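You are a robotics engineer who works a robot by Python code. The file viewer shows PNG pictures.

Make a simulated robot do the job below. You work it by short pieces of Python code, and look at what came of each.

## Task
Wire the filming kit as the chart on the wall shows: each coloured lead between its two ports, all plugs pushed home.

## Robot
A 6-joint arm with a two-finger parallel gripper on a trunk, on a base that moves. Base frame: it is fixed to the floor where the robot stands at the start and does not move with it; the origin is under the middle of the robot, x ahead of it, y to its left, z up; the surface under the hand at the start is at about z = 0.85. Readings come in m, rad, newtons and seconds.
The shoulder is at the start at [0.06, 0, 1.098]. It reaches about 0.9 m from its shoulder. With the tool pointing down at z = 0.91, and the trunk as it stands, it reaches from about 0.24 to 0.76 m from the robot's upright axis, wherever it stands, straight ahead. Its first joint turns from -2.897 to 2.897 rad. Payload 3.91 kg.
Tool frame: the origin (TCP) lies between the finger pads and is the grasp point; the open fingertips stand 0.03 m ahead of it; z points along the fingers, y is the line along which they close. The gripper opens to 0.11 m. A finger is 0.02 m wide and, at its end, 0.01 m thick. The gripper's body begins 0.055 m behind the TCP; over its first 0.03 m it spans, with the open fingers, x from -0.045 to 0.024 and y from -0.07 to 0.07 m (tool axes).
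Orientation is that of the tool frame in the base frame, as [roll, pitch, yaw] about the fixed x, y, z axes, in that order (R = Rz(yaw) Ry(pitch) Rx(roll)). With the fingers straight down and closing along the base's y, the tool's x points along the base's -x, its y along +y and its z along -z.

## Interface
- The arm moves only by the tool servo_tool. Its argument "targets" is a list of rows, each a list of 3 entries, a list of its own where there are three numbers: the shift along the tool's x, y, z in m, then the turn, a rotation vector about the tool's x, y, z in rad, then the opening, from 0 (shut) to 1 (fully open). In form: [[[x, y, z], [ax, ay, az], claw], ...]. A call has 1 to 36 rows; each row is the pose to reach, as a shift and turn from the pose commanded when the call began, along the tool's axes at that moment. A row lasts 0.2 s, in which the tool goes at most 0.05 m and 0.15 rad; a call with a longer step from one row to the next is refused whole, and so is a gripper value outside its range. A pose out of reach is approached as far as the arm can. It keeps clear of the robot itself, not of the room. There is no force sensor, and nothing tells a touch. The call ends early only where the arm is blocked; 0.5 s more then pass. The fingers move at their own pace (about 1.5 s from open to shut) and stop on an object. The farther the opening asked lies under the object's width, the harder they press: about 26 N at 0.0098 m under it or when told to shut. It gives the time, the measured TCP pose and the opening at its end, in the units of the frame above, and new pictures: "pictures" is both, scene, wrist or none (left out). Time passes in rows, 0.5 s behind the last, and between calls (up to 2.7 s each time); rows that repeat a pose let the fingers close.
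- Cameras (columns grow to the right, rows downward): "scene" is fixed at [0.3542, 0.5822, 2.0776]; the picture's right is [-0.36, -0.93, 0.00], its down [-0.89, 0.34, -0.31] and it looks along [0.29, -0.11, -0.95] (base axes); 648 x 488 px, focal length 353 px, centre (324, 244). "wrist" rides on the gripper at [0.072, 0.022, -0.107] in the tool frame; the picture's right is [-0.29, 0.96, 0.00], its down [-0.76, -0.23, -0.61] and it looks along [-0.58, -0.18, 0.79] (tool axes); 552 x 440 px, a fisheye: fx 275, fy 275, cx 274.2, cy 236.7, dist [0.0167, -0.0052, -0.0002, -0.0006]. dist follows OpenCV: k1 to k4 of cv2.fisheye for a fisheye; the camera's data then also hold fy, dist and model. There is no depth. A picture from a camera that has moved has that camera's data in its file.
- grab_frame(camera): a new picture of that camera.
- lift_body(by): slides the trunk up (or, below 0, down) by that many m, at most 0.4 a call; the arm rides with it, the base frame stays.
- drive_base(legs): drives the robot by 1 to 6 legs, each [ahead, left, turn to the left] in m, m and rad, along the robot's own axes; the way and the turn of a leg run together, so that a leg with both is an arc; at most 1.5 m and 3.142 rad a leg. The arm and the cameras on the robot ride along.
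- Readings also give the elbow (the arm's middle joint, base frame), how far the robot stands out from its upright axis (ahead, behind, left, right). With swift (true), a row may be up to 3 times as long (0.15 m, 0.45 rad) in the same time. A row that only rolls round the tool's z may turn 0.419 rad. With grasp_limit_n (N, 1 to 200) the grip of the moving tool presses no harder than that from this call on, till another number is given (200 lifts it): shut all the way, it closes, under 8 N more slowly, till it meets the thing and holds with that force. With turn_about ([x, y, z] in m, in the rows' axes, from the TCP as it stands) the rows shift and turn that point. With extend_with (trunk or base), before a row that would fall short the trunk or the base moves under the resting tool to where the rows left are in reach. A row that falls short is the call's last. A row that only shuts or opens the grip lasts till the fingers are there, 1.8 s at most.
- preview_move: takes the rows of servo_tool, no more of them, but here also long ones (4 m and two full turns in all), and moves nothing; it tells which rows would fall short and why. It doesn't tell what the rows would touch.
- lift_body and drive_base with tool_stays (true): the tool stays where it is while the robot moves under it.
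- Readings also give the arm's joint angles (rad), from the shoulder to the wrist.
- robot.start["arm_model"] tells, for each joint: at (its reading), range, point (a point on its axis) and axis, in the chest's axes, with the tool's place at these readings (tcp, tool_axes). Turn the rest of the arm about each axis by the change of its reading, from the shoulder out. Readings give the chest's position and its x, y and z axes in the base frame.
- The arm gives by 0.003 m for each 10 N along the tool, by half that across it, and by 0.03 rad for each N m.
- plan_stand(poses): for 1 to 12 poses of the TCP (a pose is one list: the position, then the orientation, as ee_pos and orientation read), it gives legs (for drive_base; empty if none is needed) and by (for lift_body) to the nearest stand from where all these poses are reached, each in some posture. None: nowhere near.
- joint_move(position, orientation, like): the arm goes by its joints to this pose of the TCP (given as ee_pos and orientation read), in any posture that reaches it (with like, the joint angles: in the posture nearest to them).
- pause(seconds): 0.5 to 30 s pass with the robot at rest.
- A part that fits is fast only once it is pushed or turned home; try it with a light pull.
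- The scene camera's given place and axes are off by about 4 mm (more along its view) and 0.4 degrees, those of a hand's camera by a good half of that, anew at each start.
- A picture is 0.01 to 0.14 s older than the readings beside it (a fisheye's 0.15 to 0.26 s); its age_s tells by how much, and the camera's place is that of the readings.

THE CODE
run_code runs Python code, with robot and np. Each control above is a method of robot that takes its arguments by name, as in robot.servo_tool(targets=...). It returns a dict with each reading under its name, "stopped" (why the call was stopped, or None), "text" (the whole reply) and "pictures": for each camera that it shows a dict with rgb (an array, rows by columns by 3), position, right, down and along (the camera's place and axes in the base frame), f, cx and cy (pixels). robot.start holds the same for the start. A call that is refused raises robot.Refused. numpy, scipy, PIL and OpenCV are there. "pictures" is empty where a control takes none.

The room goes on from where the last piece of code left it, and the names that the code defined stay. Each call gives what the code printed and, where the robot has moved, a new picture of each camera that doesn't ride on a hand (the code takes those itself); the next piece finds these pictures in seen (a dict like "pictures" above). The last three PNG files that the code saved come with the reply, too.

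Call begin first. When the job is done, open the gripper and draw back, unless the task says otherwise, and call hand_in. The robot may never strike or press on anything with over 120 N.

Request:
begin()

```text
The code runs in /workdir/runs/start0.
time_s: 0.0
ee_pos: [0.4611, -0.071, 1.1849]
orientation: [3.141, -0.001, 3.141]
opening: 0.11
joint angles: [0.176, 0.29, 0.0, 1.384, 0.0, 1.468, -0.176]
elbow: [0.135, -0.0127, 1.4549]
trunk travel left (down, up): [-0.538, 0.052]
robot x, y, heading: [0.0005, -0.0035, 0.001]
stands out: [0.506, 0.296, 0.296, 0.296]
chest position: [0.0008, 0.0005, 1.0971]
chest axes: [[1.0, 0.0, -0.0005], [0.0, 1.0, -0.0003], [0.0005, 0.0003, 1.0]]
at 0 s; pictures: scene
```

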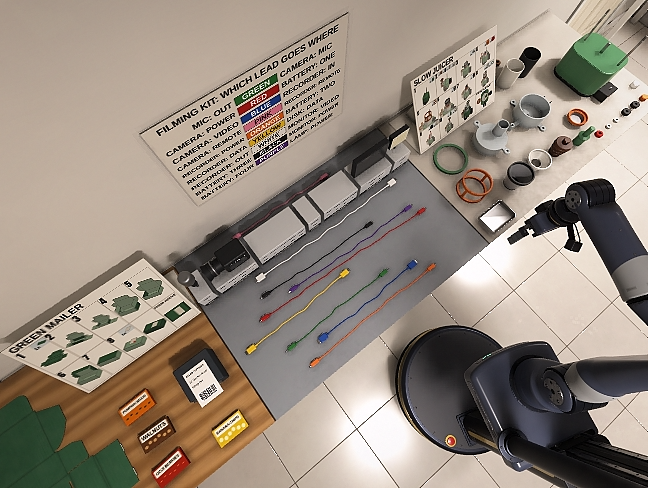

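```python
import numpy as np, cv2
from PIL import Image
print({k:v for k,v in robot.start.items() if k not in('pictures',)})
p=robot.start['pictures']['scene']
print({k:v for k,v in p.items() if k!='rgb'})
Image.fromarray(p['rgb']).resize((1944,1464),Image.LANCZOS).save('s.png')
r=robot.grab_frame(camera='wrist')
p=r['pictures']['wrist']
print({k:v for k,v in p.items() if k!='rgb'})
Image.fromarray(p['rgb']).resize((1104,880),Image.LANCZOS).save('w.png')
```

```text
{'stopped': None, 'text': 'time_s: 0.0\nee_pos: [0.4611, -0.071, 1.1849]\norientation: [3.141, -0.001, 3.141]\nopening: 0.11\njoint angles: [0.176, 0.29, 0.0, 1.384, 0.0, 1.468, -0.176]\nelbow: [0.135, -0.0127, 1.4549]\ntrunk travel left (down, up): [-0.538, 0.052]\nrobot x, y, heading: [0.0005, -0.0035, 0.001]\nstands out: [0.506, 0.296, 0.296, 0.296]\nchest position: [0.0008, 0.0005, 1.0971]\nchest axes: [[1.0, 0.0, -0.0005], [0.0, 1.0, -0.0003], [0.0005, 0.0003, 1.0]]', 'time_s': 0.0, 'ee_pos': [0.4611, -0.071, 1.1849], 'orientation': [3.141, -0.001, 3.141], 'opening': 0.11, 'joint angles': [0.176, 0.29, 0.0, 1.384, 0.0, 1.468, -0.176], 'elbow': [0.135, -0.0127, 1.4549], 'trunk travel left (down, up)': [-0.538, 0.052], 'robot x, y, heading': [0.0005, -0.0035, 0.001], 'stands out': [0.506, 0.296, 0.296, 0.296], 'chest position': [0.0008, 0.0005, 1.0971], 'chest axes': [[1.0, 0.0, -0.0005], [0.0, 1.0, -0.0003], [0.0005, 0.0003, 1.0]], 'arm_model': {'at': [0.17575, 0.2899, 0.0, 1.38352, 0.0, 1.468, -0.17575], 'range': [[-2.86234, 2.86234], [-1.46608, 2.05949], [0.0, 0.0], [0.03491, 2.6529], [-2.86234, 2.86234], [-2.00713, 2.00713], [-3.00197, 3.00197]], 'point': [[0.0595, -0.0003, -0.1654], [0.0595, -0.0004, 0.0002], [0.0902, -0.0059, 0.1048], [0.1335, -0.0136, 0.3576], [0.2358, -0.0318, 0.3168], [0.4595, -0.0715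, 0.2935], [0.4596, -0.0715, 0.2235]], 'axis': [[0.0005, 0.0003, -1.0], [0.1748, 0.9846, 0.0004], [0.0, 0.0, 0.0], [0.1748, 0.9846, 0.0004], [0.9795, -0.1739, -0.1021], [0.1748, 0.9846, 0.0003], [0.0005, 0.0002, -1.0]], 'slides': [False, False, False, False, False, False, False], 'tcp': [0.4597, -0.0715, 0.0885], 'tool_axes': [[-1.0, 0.0, -0.0005], [0.0, 1.0, 0.0002], [0.0005, 0.0002, -1.0]]}}
{'position': array([0.3542, 0.5822, 2.0776]), 'right': array([-0.3563, -0.9344,  0.    ]), 'down': array([-0.8879,  0.3386, -0.3114]), 'along': array([ 0.291 , -0.1109, -0.9503]), 'f': 352.8, 'cx': 324.0, 'cy': 244.0, 'age_s': 0.041}
{'position': array([ 0.3883, -0.0481,  1.2924]), 'right': array([2.893e-01, 9.573e-01, 4.000e-04]), 'down': array([ 0.7605, -0.2301,  0.6072]), 'along': array([ 0.5813, -0.1753, -0.7945]), 'f': 275.0, 'cx': 274.2, 'cy': 236.7, 'fy': 275.0, 'dist': array([ 0.0167, -0.0052, -0.0002, -0.0006]), 'model': 'fisheye', 'age_s': 0.202}
at 0 s; pictures: s.png, w.png
```

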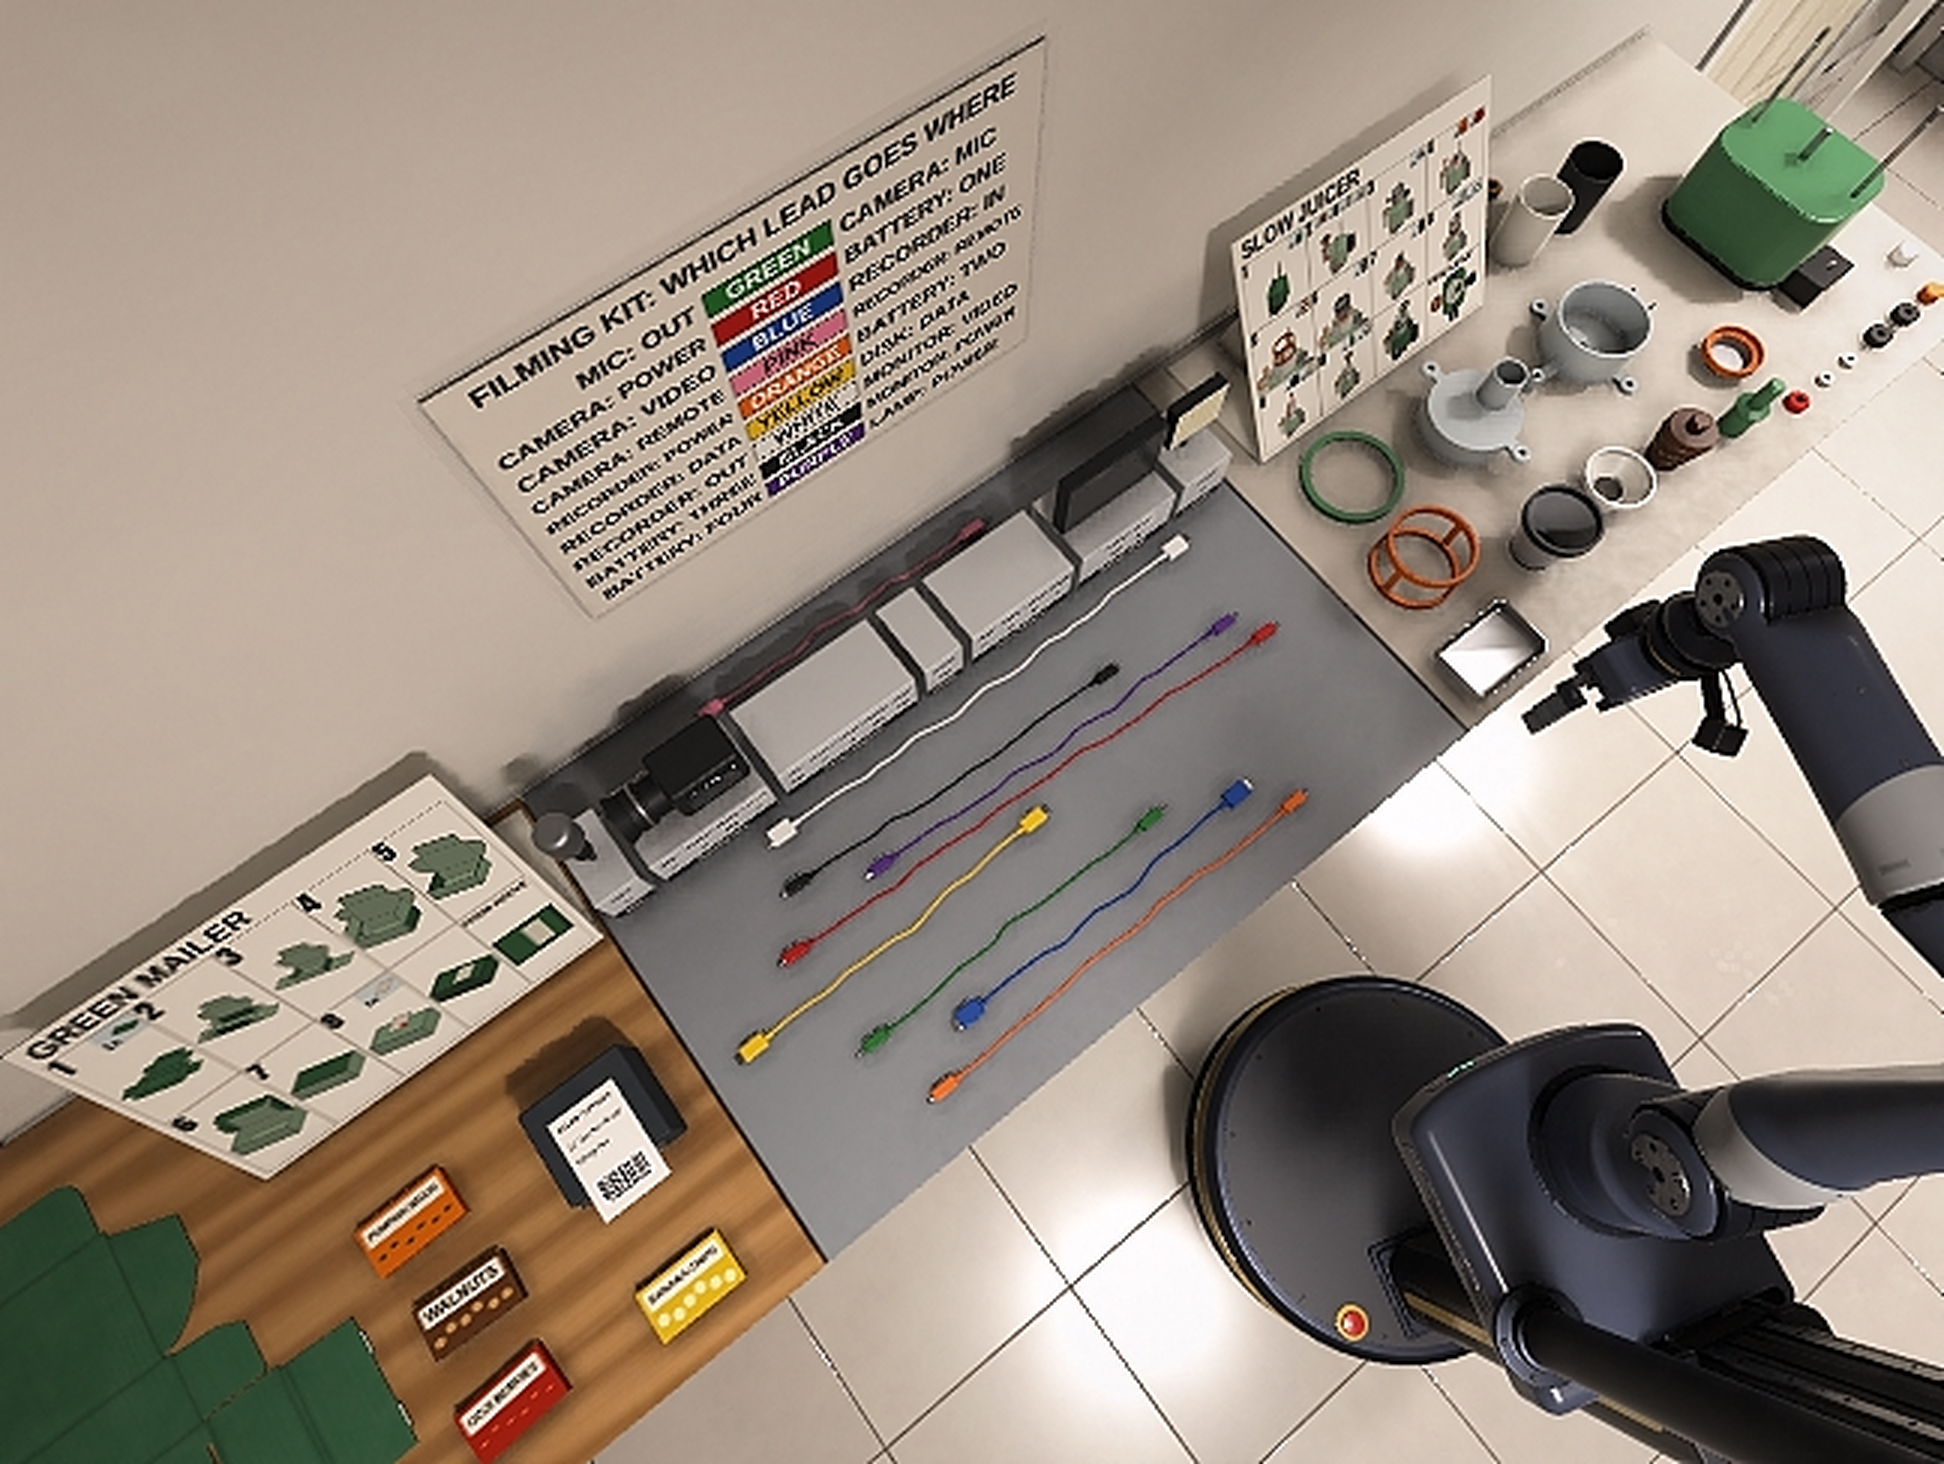

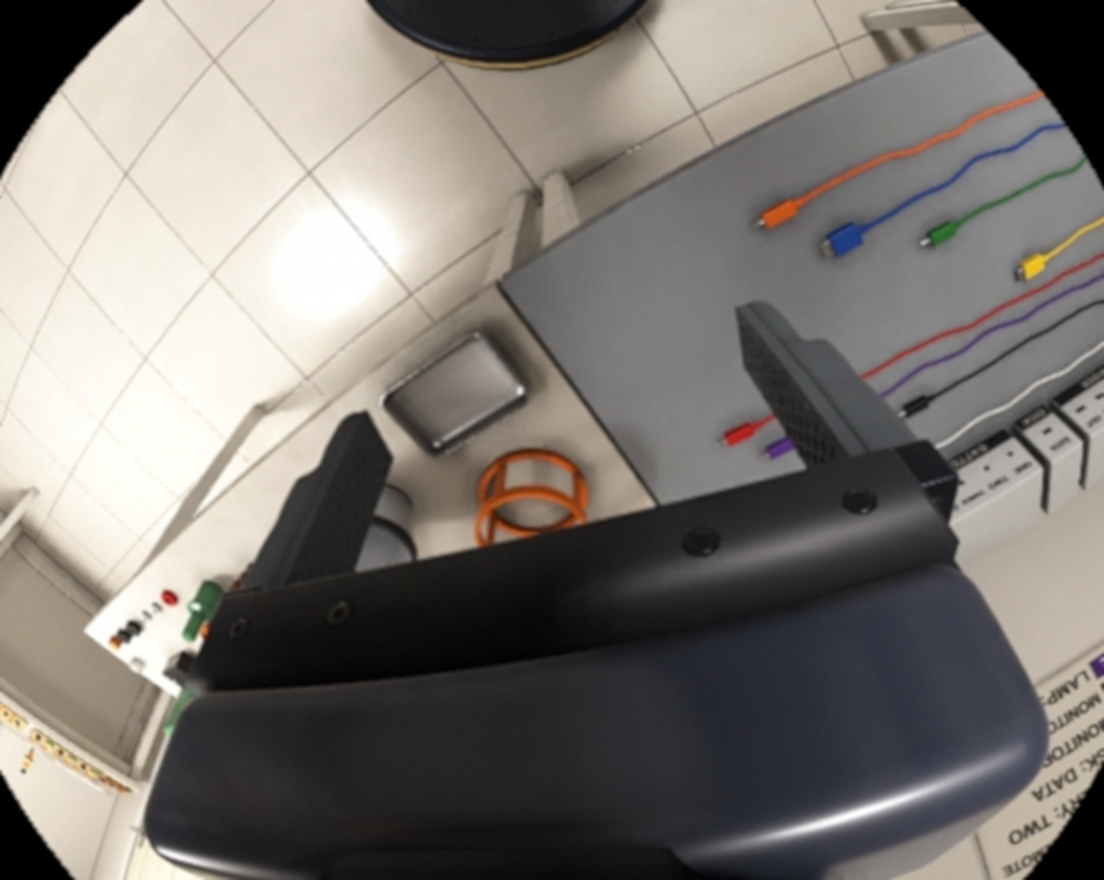

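```python
from scipy.spatial.transform import Rotation as Rot
S0=robot.start['pictures']['scene']
def ray(p,u,v):
    u=np.asarray(u,float);v=np.asarray(v,float)
    if p.get('model')=='fisheye':
        K=np.array([[p['f'],0,p['cx']],[0,p['fy'],p['cy']],[0,0,1.]])
        x=(u-p['cx'])/p['f'];y=(v-p['cy'])/p['fy']
        td=np.hypot(x,y);th=td.copy();k=p['dist']
        for _ in range(10):
            th=td/(1+k[0]*th**2+k[1]*th**4+k[2]*th**6+k[3]*th**8)
        s=np.sin(th)/np.maximum(td,1e-9)
        c=np.stack([x*s,y*s,np.cos(th)],-1)
    else:
        c=np.stack([(u-p['cx'])/p['f'],(v-p['cy'])/p['f'],np.ones_like(u)],-1)
    M=np.array([p['right'],p['down'],p['along']])
    d=c@M
    return d/np.linalg.norm(d,axis=-1,keepdims=True)
def proj(p,X):
    M=np.array([p['right'],p['down'],p['along']])
    c=(np.asarray(X,float)-p['position'])@np.linalg.inv(M)
    if p.get('model')=='fisheye':
        r=np.hypot(c[...,0],c[...,1]);th=np.arctan2(r,c[...,2]);k=p['dist']
        td=th*(1+k[0]*th**2+k[1]*th**4+k[2]*th**6+k[3]*th**8)
        s=td/np.maximum(r,1e-12)
        return np.stack([p['cx']+p['f']*c[...,0]*s,p['cy']+p['fy']*c[...,1]*s],-1)
    return np.stack([p['cx']+p['f']*c[...,0]/c[...,2],p['cy']+p['f']*c[...,1]/c[...,2]],-1)
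def onz(p,u,v,z):
    d=ray(p,u,v);t=(z-p['position'][2])/d[...,2]
    return p['position']+d*t[...,None] if d.ndim>1 else p['position']+d*t
np.set_printoptions(precision=4,suppress=True,linewidth=150)
pts={'tblFL':(825,1260),'tblFR':(1468,730),'tblBL':(528,800),'tblBR':(1165,365),
'wL':(780,832),'wR':(1175,547),'kL':(797,883),'kR':(1104,674),'pL':(881,866),'pR':(1222,626),'rL':(795,953),'rR':(1263,634),'yL':(753,1047),'yR':(1034,820),'gL':(875,1040),'gR':(1150,821),'bL':(968,1013),'bR':(1236,795),'oL':(944,1087),'oR':(1293,802),'pinkL':(712,708),'pinkR':(970,527),'devL':(615,915),'devR':(1228,480)}
for k,(u,v) in pts.items(): print(k,onz(S0,u/3-.33,v/3-.33,0.85))
im=S0['rgb']
src=np.float32([[418,400],[1046,38],[1027,335],[597,615]])/3
H=cv2.getPerspectiveTransform(src,np.float32([[0,0],[1500,0],[1500,800],[0,800]]))
Image.fromarray(cv2.warpPerspective(im,H,(1500,800),flags=cv2.INTER_CUBIC)).save('chart.png')
```

```text
tblFL [0.2417 0.7914 0.85  ]
tblFR [ 0.5182 -0.1275  0.85  ]
tblBL [0.8409 0.9662 0.85  ]
tblBR [1.1343 0.0017 0.85  ]
wL [0.6963 0.6965 0.85  ]
wR [0.8737 0.1042 0.85  ]
kL [0.6312 0.6963 0.85  ]
kR [0.7442 0.2593 0.85  ]
pL [0.6152 0.5982 0.85  ]
pR [0.7509 0.0946 0.85  ]
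rL [0.5554 0.7232 0.85  ]
rR [0.7226 0.051  0.85  ]
yL [0.4739 0.7986 0.85  ]
yR [0.6026 0.41   0.85  ]
gL [0.4326 0.6693 0.85  ]
gR [0.5524 0.2816 0.85  ]
bL [0.4229 0.5621 0.85  ]
bR [0.5449 0.1725 0.85  ]
oL [0.3586 0.6147 0.85  ]
oR [0.5128 0.1125 0.85  ]
pinkL [0.8747 0.7274 0.85  ]
pinkR [0.9955 0.3419 0.85  ]
devL [0.6707 0.9043 0.85  ]
devR [ 0.9392 -0.0022  0.85  ]
at 0 s; pictures: chart.png
```

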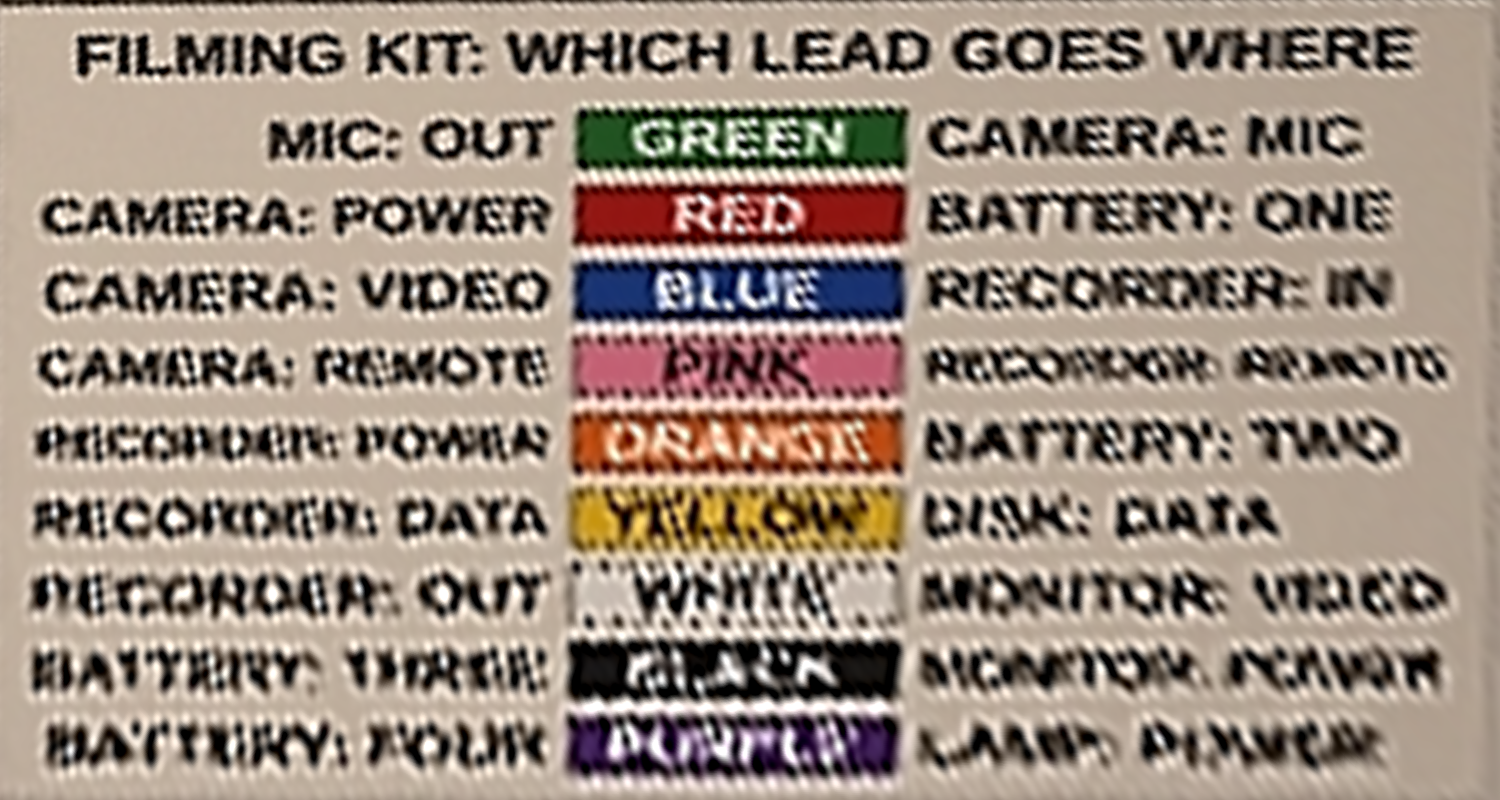

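```python
for k,(u,v) in {'chestFL':(1400,1115),'chestFR':(1640,1030),'chestF':(1480,1050)}.items():
    for z in (0.8,0.9): print(k,z,onz(S0,u/3,v/3,z))
r=robot.drive_base(legs=[[0.03,0.227,0.292]])
print(r['text'])
```

```text
chestFL 0.8 [0.1446 0.142  0.8   ]
chestFL 0.9 [0.161  0.1765 0.9   ]
chestFR 0.8 [ 0.1279 -0.1628  0.8   ]
chestFR 0.9 [ 0.1456 -0.1045  0.9   ]
chestF 0.8 [0.1745 0.0221 0.8   ]
chestF 0.9 [0.1886 0.0659 0.9   ]
time_s: 2.0
ee_pos: [0.4581, 0.2925, 1.1844]
orientation: [-3.14, 0.0, -2.852]
opening: 0.11
joint angles: [0.175, 0.29, 0.0, 1.384, 0.0, 1.468, -0.175]
elbow: [0.1285, 0.2547, 1.4564]
trunk travel left (down, up): [-0.538, 0.052]
robot x, y, heading: [-0.0006, 0.2321, 0.291]
stands out: [0.506, 0.296, 0.296, 0.296]
chest position: [-0.0029, 0.228, 1.0975]
chest axes: [[0.9584, 0.2854, -0.0005], [-0.2854, 0.9584, -0.0004], [0.0003, 0.0006, 1.0]]
at 2 s; pictures: scene
```

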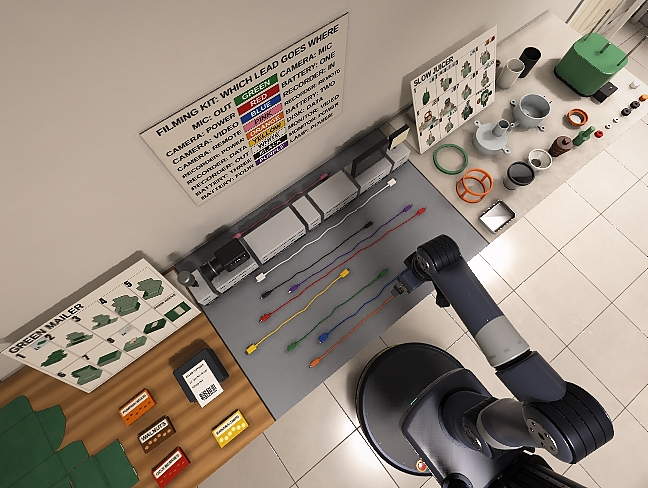

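```python
TH=0.292
def Rz(t): return Rot.from_euler('z',t).as_matrix()
def Ry(t): return Rot.from_euler('y',t).as_matrix()
def Rx(t): return Rot.from_euler('x',t).as_matrix()
RT=Rz(TH)
RD=np.diag([-1.,1,-1])
def ori(psi=0,tilt=0,roll=0):  # degrees, in table frame
    return Rz(np.radians(psi))@Rx(np.radians(roll))@Ry(-np.radians(tilt))@RD
ST={'last':r,'claw':1.0}
def upd(r):
    if 'ee_pos' in r: ST['last']=r
    return r
def pose(r=None):
    r=r or ST['last']
    return RT.T@np.array(r['ee_pos']), RT.T@Rot.from_euler('xyz',r['orientation']).as_matrix()
def angs(R):
    M=R@RD.T
    z,x,y=Rot.from_matrix(M).as_euler('ZXY',degrees=True)
    return np.array([z,-y,x])
def show():
    P,R=pose(); r=ST['last']
    print('P',P,'psi,tilt,roll',angs(R).round(2),'open',r['opening'],'q',r['joint angles'],'t',r['time_s'],'stopped',r.get('stopped'))
def mkrows(P0,R0,wps,claw,step=0.04,astep=0.13):
    rows=[];Pa,Ra=P0,R0
    for (P,R) in wps:
        P=np.array(P,float)
        rv=Rot.from_matrix(Ra.T@R).as_rotvec()
        n=int(max(1,np.ceil(np.linalg.norm(P-Pa)/step),np.ceil(np.linalg.norm(rv)/astep)))
        for i in range(1,n+1):
            rows.append((Pa+(P-Pa)*i/n,Ra@Rot.from_rotvec(rv*i/n).as_matrix()))
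        Pa,Ra=P,R
    return rows
def rel(P0,R0,rows,claw):
    return [[(R0.T@(P-P0)).tolist(),Rot.from_matrix(R0.T@R).as_rotvec().tolist(),float(claw)] for P,R in rows]
def sync():
    ST['cmd']=pose()
sync()
def path(wps,claw=None,step=0.04,astep=0.13,hold=0,**kw):
    if claw is None: claw=ST['claw']
    ST['claw']=claw
    P0,R0=ST['cmd']
    rows=mkrows(P0,R0,wps,claw,step,astep)
    rows+= [rows[-1]]*hold
    while rows:
        ch,rows=rows[:30],rows[30:]
        P0,R0=ST['cmd']
        r=upd(robot.servo_tool(targets=rel(P0,R0,ch,claw),**kw))
        ST['cmd']=ch[-1]
        if r.get('stopped'):
            print('STOPPED',r['stopped']); sync(); return False
    return True
def go(P=None,R=None,**kw):
    P0,R0=ST['cmd']
    return path([(P0 if P is None else P,R0 if R is None else R)],**kw)
def prev(P,R,frm=None):
    P0,R0=ST['cmd']
    return robot.preview_move(targets=rel(P0,R0,[(np.array(P,float),R)],1))['text']
def camT(p):
    q=dict(p)
    for k in('position','right','down','along'): q[k]=RT.T@np.array(p[k])
    return q
def wrist():
    r=robot.grab_frame(camera='wrist'); p=camT(r['pictures']['wrist']); p['tool']=pose(); p['open']=ST['last']['opening']; return p
def scene():
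    return camT(robot.grab_frame(camera='scene')['pictures']['scene'])
def save(im,name,s=1):
    I=Image.fromarray(np.ascontiguousarray(im))
    if s!=1: I=I.resize((int(I.width*s),int(I.height*s)),Image.BICUBIC)
    I.save(name)
def sample(p,X):
    uv=proj(p,X).astype(np.float32)
    return cv2.remap(p['rgb'],uv[...,0],uv[...,1],cv2.INTER_CUBIC)
def virt(p,target,fov=60,W=1200,H=900):
    # upright pinhole view from the camera's place toward target
    al=np.array(target,float)-p['position'];al/=np.linalg.norm(al)
    ri=np.cross(al,[0,0,1.]);ri/=np.linalg.norm(ri);dn=np.cross(al,ri)
    f=W/2/np.tan(np.radians(fov/2))
    q=dict(position=p['position'],right=ri,down=dn,along=al,f=f,cx=(W-1)/2,cy=(H-1)/2)
    u,v=np.meshgrid(np.arange(W),np.arange(H))
    q['rgb']=sample(p,p['position']+ray(q,u,v))
    return q
show()
print(prev([0.68,0.21,1.0],ori(0,40)))
go([0.68,0.21,1.0],ori(0,40));show()
p=wrist();save(p['rgb'][::-1,::-1],'w.png',2)
save(virt(p,[0.9,0.21,0.9],110,1600,800)['rgb'],'v.png')
```

```text
P [0.5229 0.1482 1.1844] psi,tilt,roll [-0.14 -0.   -0.09] open 0.11 q [0.175, 0.29, 0.0, 1.384, 0.0, 1.468, -0.175] t 2.0 stopped None
every row is in reach
P [0.6826 0.2085 1.003 ] psi,tilt,roll [ 0.01 39.82 -0.03] open 0.11 q [0.021, 0.648, 0.0, 1.649, 0.094, 0.15, -0.112] t 4.0 stopped None
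at 4 s; pictures: scene, w.png, v.png
```

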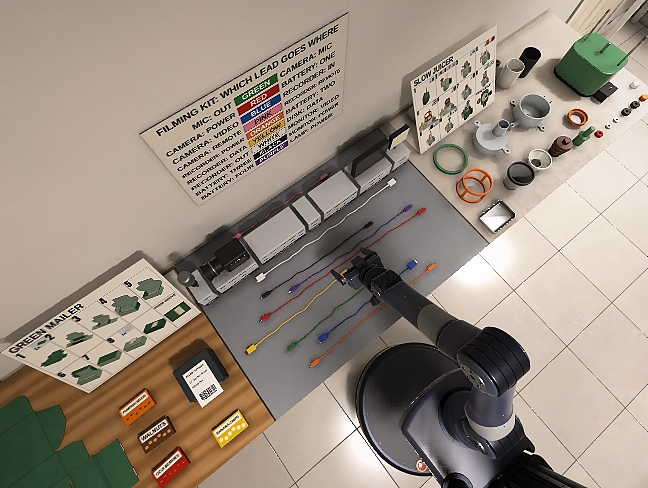

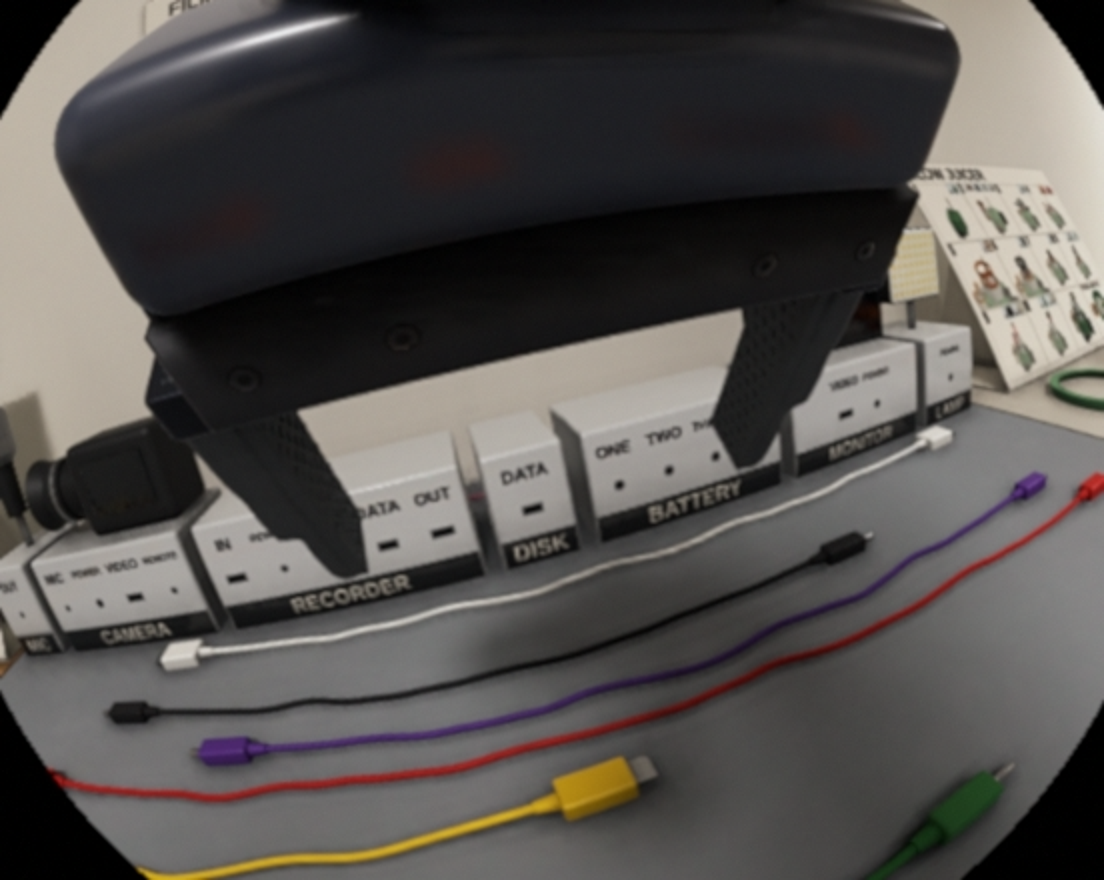

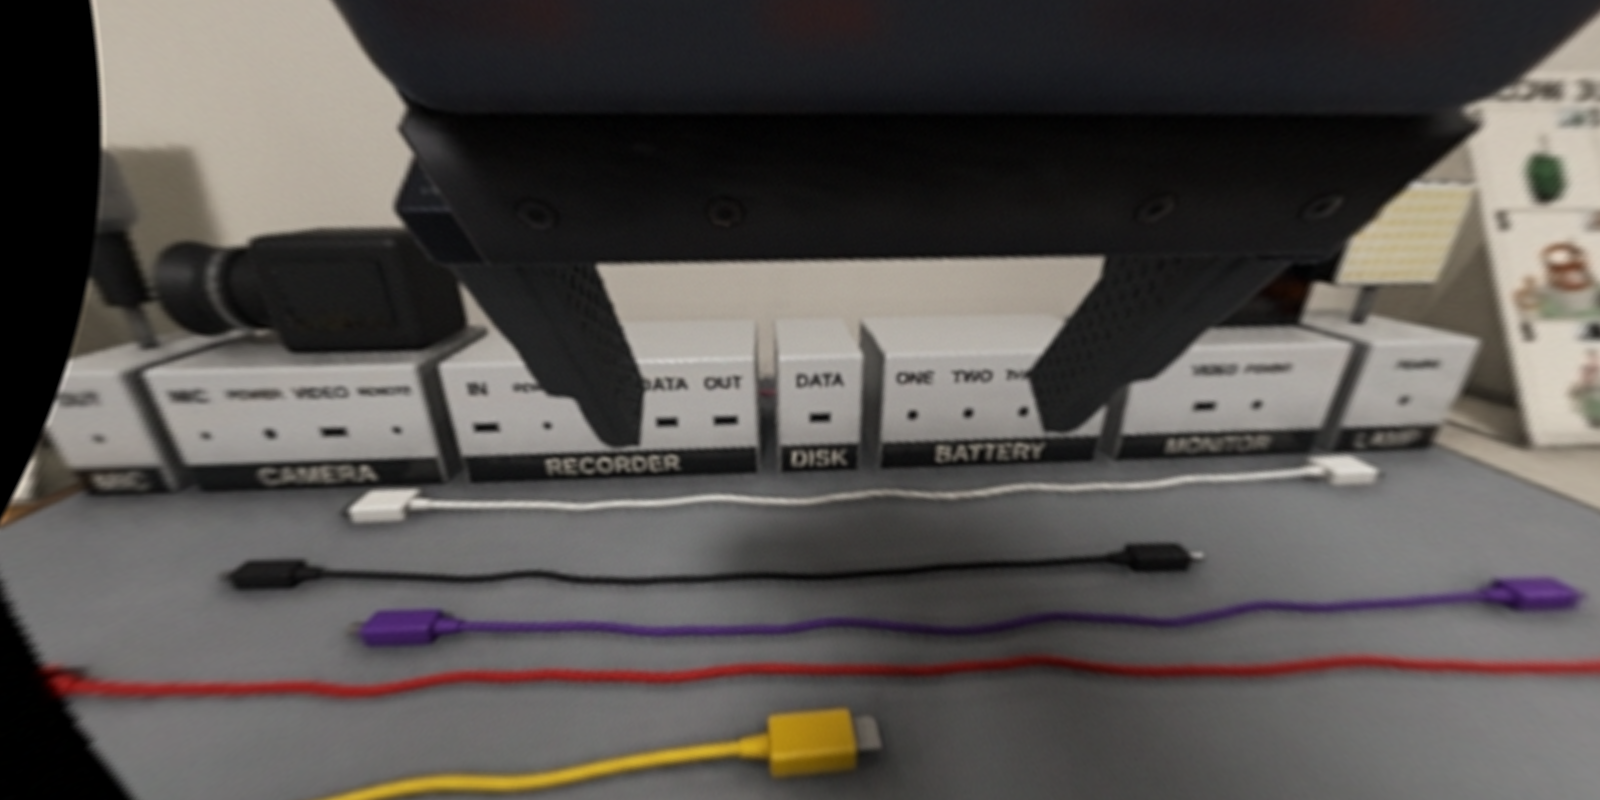

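```python
def basepos():
    x,y,h=ST['last']['robot x, y, heading']; return (RT.T@np.array([x,y,0]))[:2],h-TH
def drive(a=None,b=None,**kw):
    (a0,b0),h=basepos()
    d=np.array([0 if a is None else a-a0,0 if b is None else b-b0,0]); d=Rz(-h)@d
    r=upd(robot.drive_base(legs=[[d[0],d[1],-h]],**kw)); sync()
    print('base',basepos(),r.get('stopped'))
go([0.62,0.21,1.02],ori(0,25))
drive(0.2,0.21)
r=upd(robot.lift_body(by=-0.05));sync();show()
V=[]
for b in (0.21,0.1,-0.02):
    print(prev([0.83,b,0.94],ori(0,30)))
    go([0.83,b,0.94],ori(0,30));show()
    p=wrist();p['cmd']=ST['cmd'];V.append(p)
for i,p in enumerate(V): save(virt(p,[0.9,p['position'][1],0.89],90,1400,700)['rgb'],f'v{i}.png')
```

```text
base (array([0.1875, 0.2053]), 0.0) None
P [0.7499 0.1985 0.9717] psi,tilt,roll [ 0.19 25.04 -0.03] open 0.11 q [0.019, 0.522, 0.0, 1.672, 0.017, 0.51, -0.035] t 7.8 stopped None
every row is in reach
P [0.8276 0.2088 0.9392] psi,tilt,roll [ 0.02 29.85 -0.03] open 0.11 q [-0.007, 0.728, 0.0, 1.471, -0.007, 0.419, 0.01] t 9.6 stopped None
every row is in reach
P [0.8261 0.0983 0.9407] psi,tilt,roll [ 0.08 29.85  0.08] open 0.11 q [0.223, 0.75, 0.0, 1.426, 0.255, 0.466, -0.424] t 10.7 stopped None
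every row is in reach
P [ 0.826  -0.0224  0.9409] psi,tilt,roll [ 0.02 29.85 -0.03] open 0.11 q [0.449, 0.836, 0.0, 1.265, 0.396, 0.599, -0.73] t 12.2 stopped None
at 12 s; pictures: scene, v0.png, v1.png, v2.png
```

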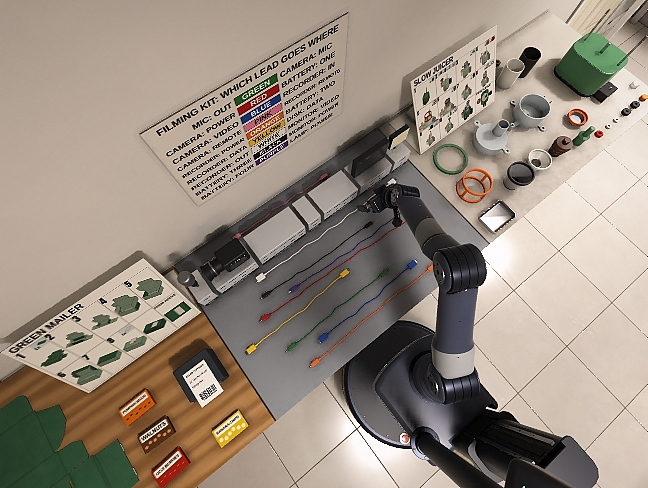

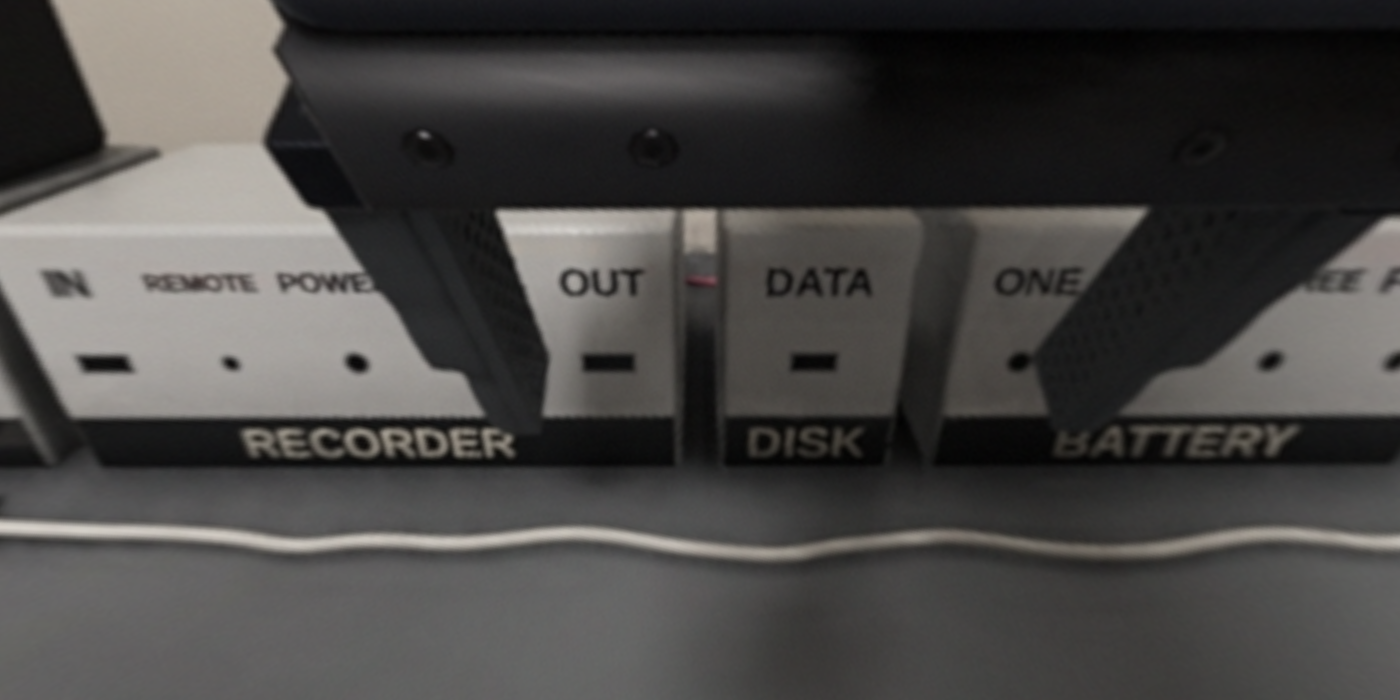

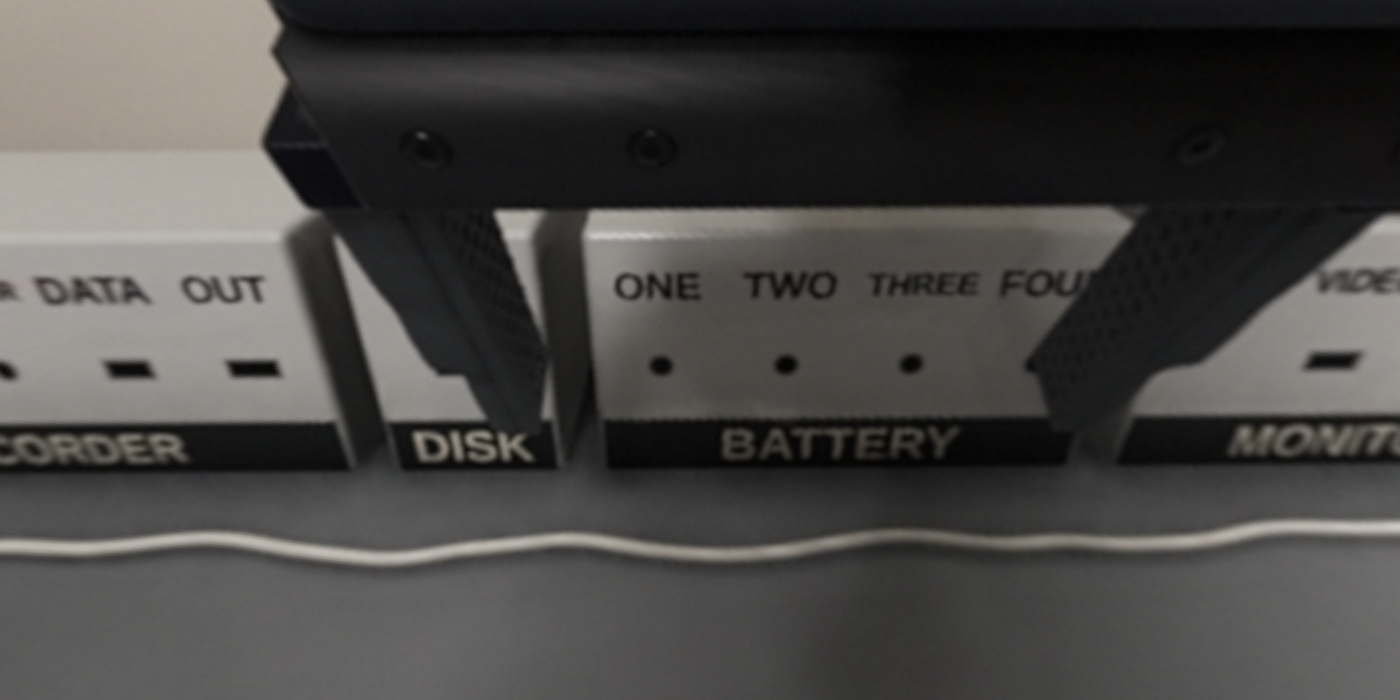

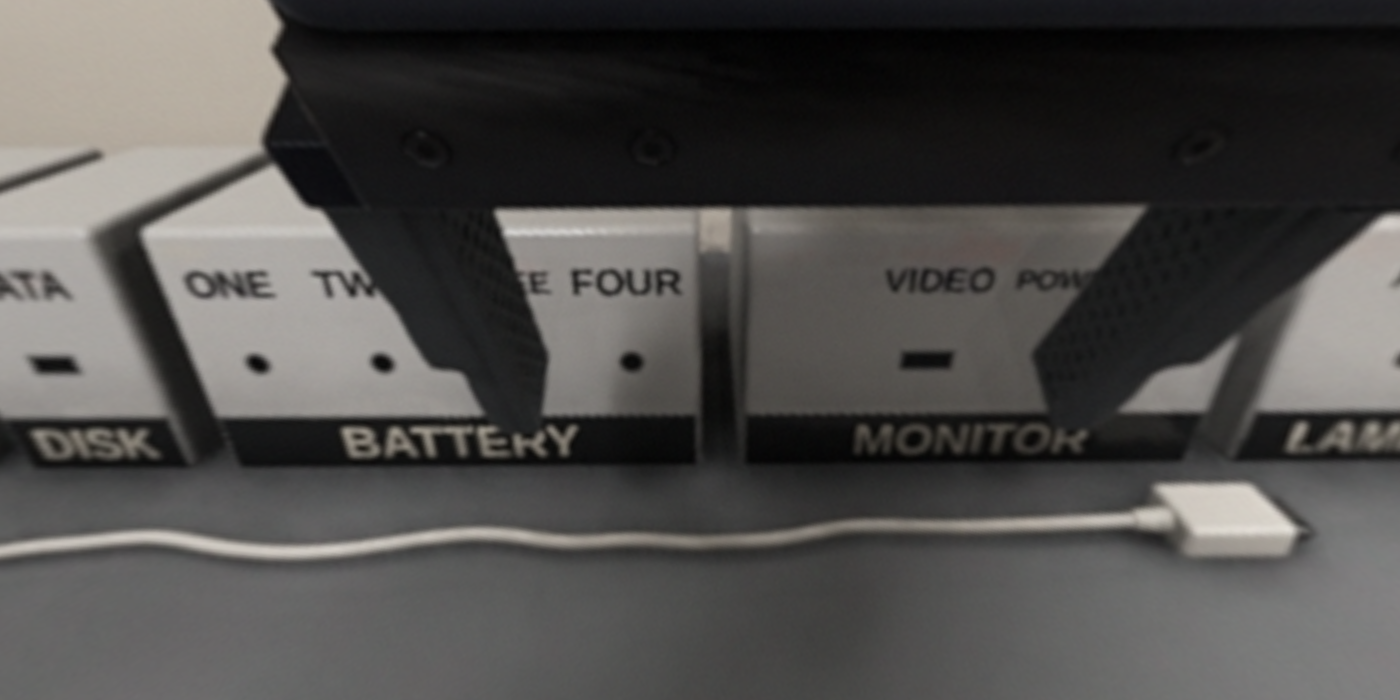

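```python
def snap(L=V):
    p=wrist();p['cmd']=ST['cmd'];p['rd']={k:v for k,v in ST['last'].items() if k not in('pictures','text')};L.append(p);return p
for (a,b,z,ps,t) in [(0.82,-0.14,0.93,0,30),(0.80,-0.10,0.96,-20,20),(0.82,-0.05,0.93,-25,35),(0.80,0.05,0.97,-25,15),(0.82,0.1,0.92,20,35),(0.84,0.16,0.93,0,15),(0.78,0.25,0.93,-20,40),(0.83,0.31,0.93,0,30),(0.82,0.35,0.94,25,25),(0.83,0.43,0.93,0,30),(0.82,0.47,0.95,25,35),(0.82,0.54,0.93,0,30),(0.80,0.56,0.94,20,20)]:
    tx=prev([a,b,z],ori(ps,t))
    if 'every row' not in tx: print(tx);continue
    go([a,b,z],ori(ps,t),hold=1);p=snap()
    print(p['tool'][0]-p['cmd'][0],np.degrees(Rot.from_matrix(p['tool'][1]@p['cmd'][1].T).as_rotvec()),ST['last']['joint angles'],ST['last']['chest position'])
def face(p,a,b0,b1,z0=0.84,z1=0.95,res=0.00025):
    bb=np.arange(b0,b1,-res);zz=np.arange(z1,z0,-res)
    B,Z=np.meshgrid(bb,zz)
    return sample(p,np.stack([np.full_like(B,a),B,Z],-1))
save(np.vstack([face(V[i],0.903,0.7,-0.28,res=0.0005) for i in (3,2,1,0,10,12,14)]),'f.png')
```

```text
[-0.0015 -0.0004 -0.0014] [0.079  0.1489 0.0795] [0.639, 0.981, 0.0, 1.019, 0.449, 0.761, -0.911] [0.123, 0.2514, 1.0473]
[-0.0028 -0.      0.0005] [-0.2982 -0.253  -0.2158] [0.529, 0.859, 0.0, 1.101, 0.079, 0.834, -0.222] [0.1229, 0.2516, 1.0473]
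[-0.0034  0.0003  0.0017] [ 0.2162 -0.047  -0.2651] [0.421, 0.82, 0.0, 1.365, -0.028, 0.344, 0.045] [0.1229, 0.2516, 1.0473]
[-0.0061 -0.0002  0.0015] [-0.282  -0.1338 -0.1832] [0.262, 0.73, 0.0, 1.276, -0.065, 0.874, 0.213] [0.1228, 0.2519, 1.0473]
[-0.002 -0.002 -0.001] [-0.0295  0.1639 -0.3514] [0.312, 0.794, 0.0, 1.463, 0.787, 0.513, -1.281] [0.1229, 0.2518, 1.0473]
[-0.0019 -0.0016 -0.0002] [-0.033  -0.0687 -0.3186] [0.087, 0.845, 0.0, 1.213, 0.03, 0.82, -0.101] [0.1242, 0.2536, 1.047]
[-0.0025 -0.0004 -0.0006] [-0.163  -0.1155 -0.1258] [-0.218, 0.672, 0.0, 1.712, -1.211, 0.38, 1.641] [0.1239, 0.2538, 1.047]
[-0.0004 -0.0019  0.001 ] [-0.1782 -0.0231 -0.0117] [-0.213, 0.768, 0.0, 1.429, -0.253, 0.442, 0.414] [0.124, 0.2539, 1.047]
[-0.0028 -0.0005  0.0004] [ 0.044  -0.0217 -0.028 ] [-0.215, 0.766, 0.0, 1.368, 0.176, 0.586, -0.351] [0.124, 0.254, 1.047]
[-0.0019  0.0013 -0.0012] [-0.1288 -0.0799 -0.3842] [-0.442, 0.852, 0.0, 1.276, -0.414, 0.571, 0.747] [0.1231, 0.2531, 1.0475]
[-0.002  -0.0032  0.0012] [-0.1738 -0.0265  0.0115] [-0.431, 0.794, 0.0, 1.342, 0.003, 0.393, -0.009] [0.1231, 0.2531, 1.0475]
[-0.0009 -0.0013  0.0016] [-0.1287  0.0343 -0.0976] [-0.623, 0.956, 0.0, 1.061, -0.449, 0.738, 0.897] [0.123, 0.2534, 1.0475]
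[-0.0015 -0.0009  0.0011] [-0.0624 -0.0795 -0.173 ] [-0.599, 0.955, 0.0, 0.983, -0.112, 0.866, 0.309] [0.123, 0.2535, 1.0475]
at 30 s; pictures: scene, f.png
```

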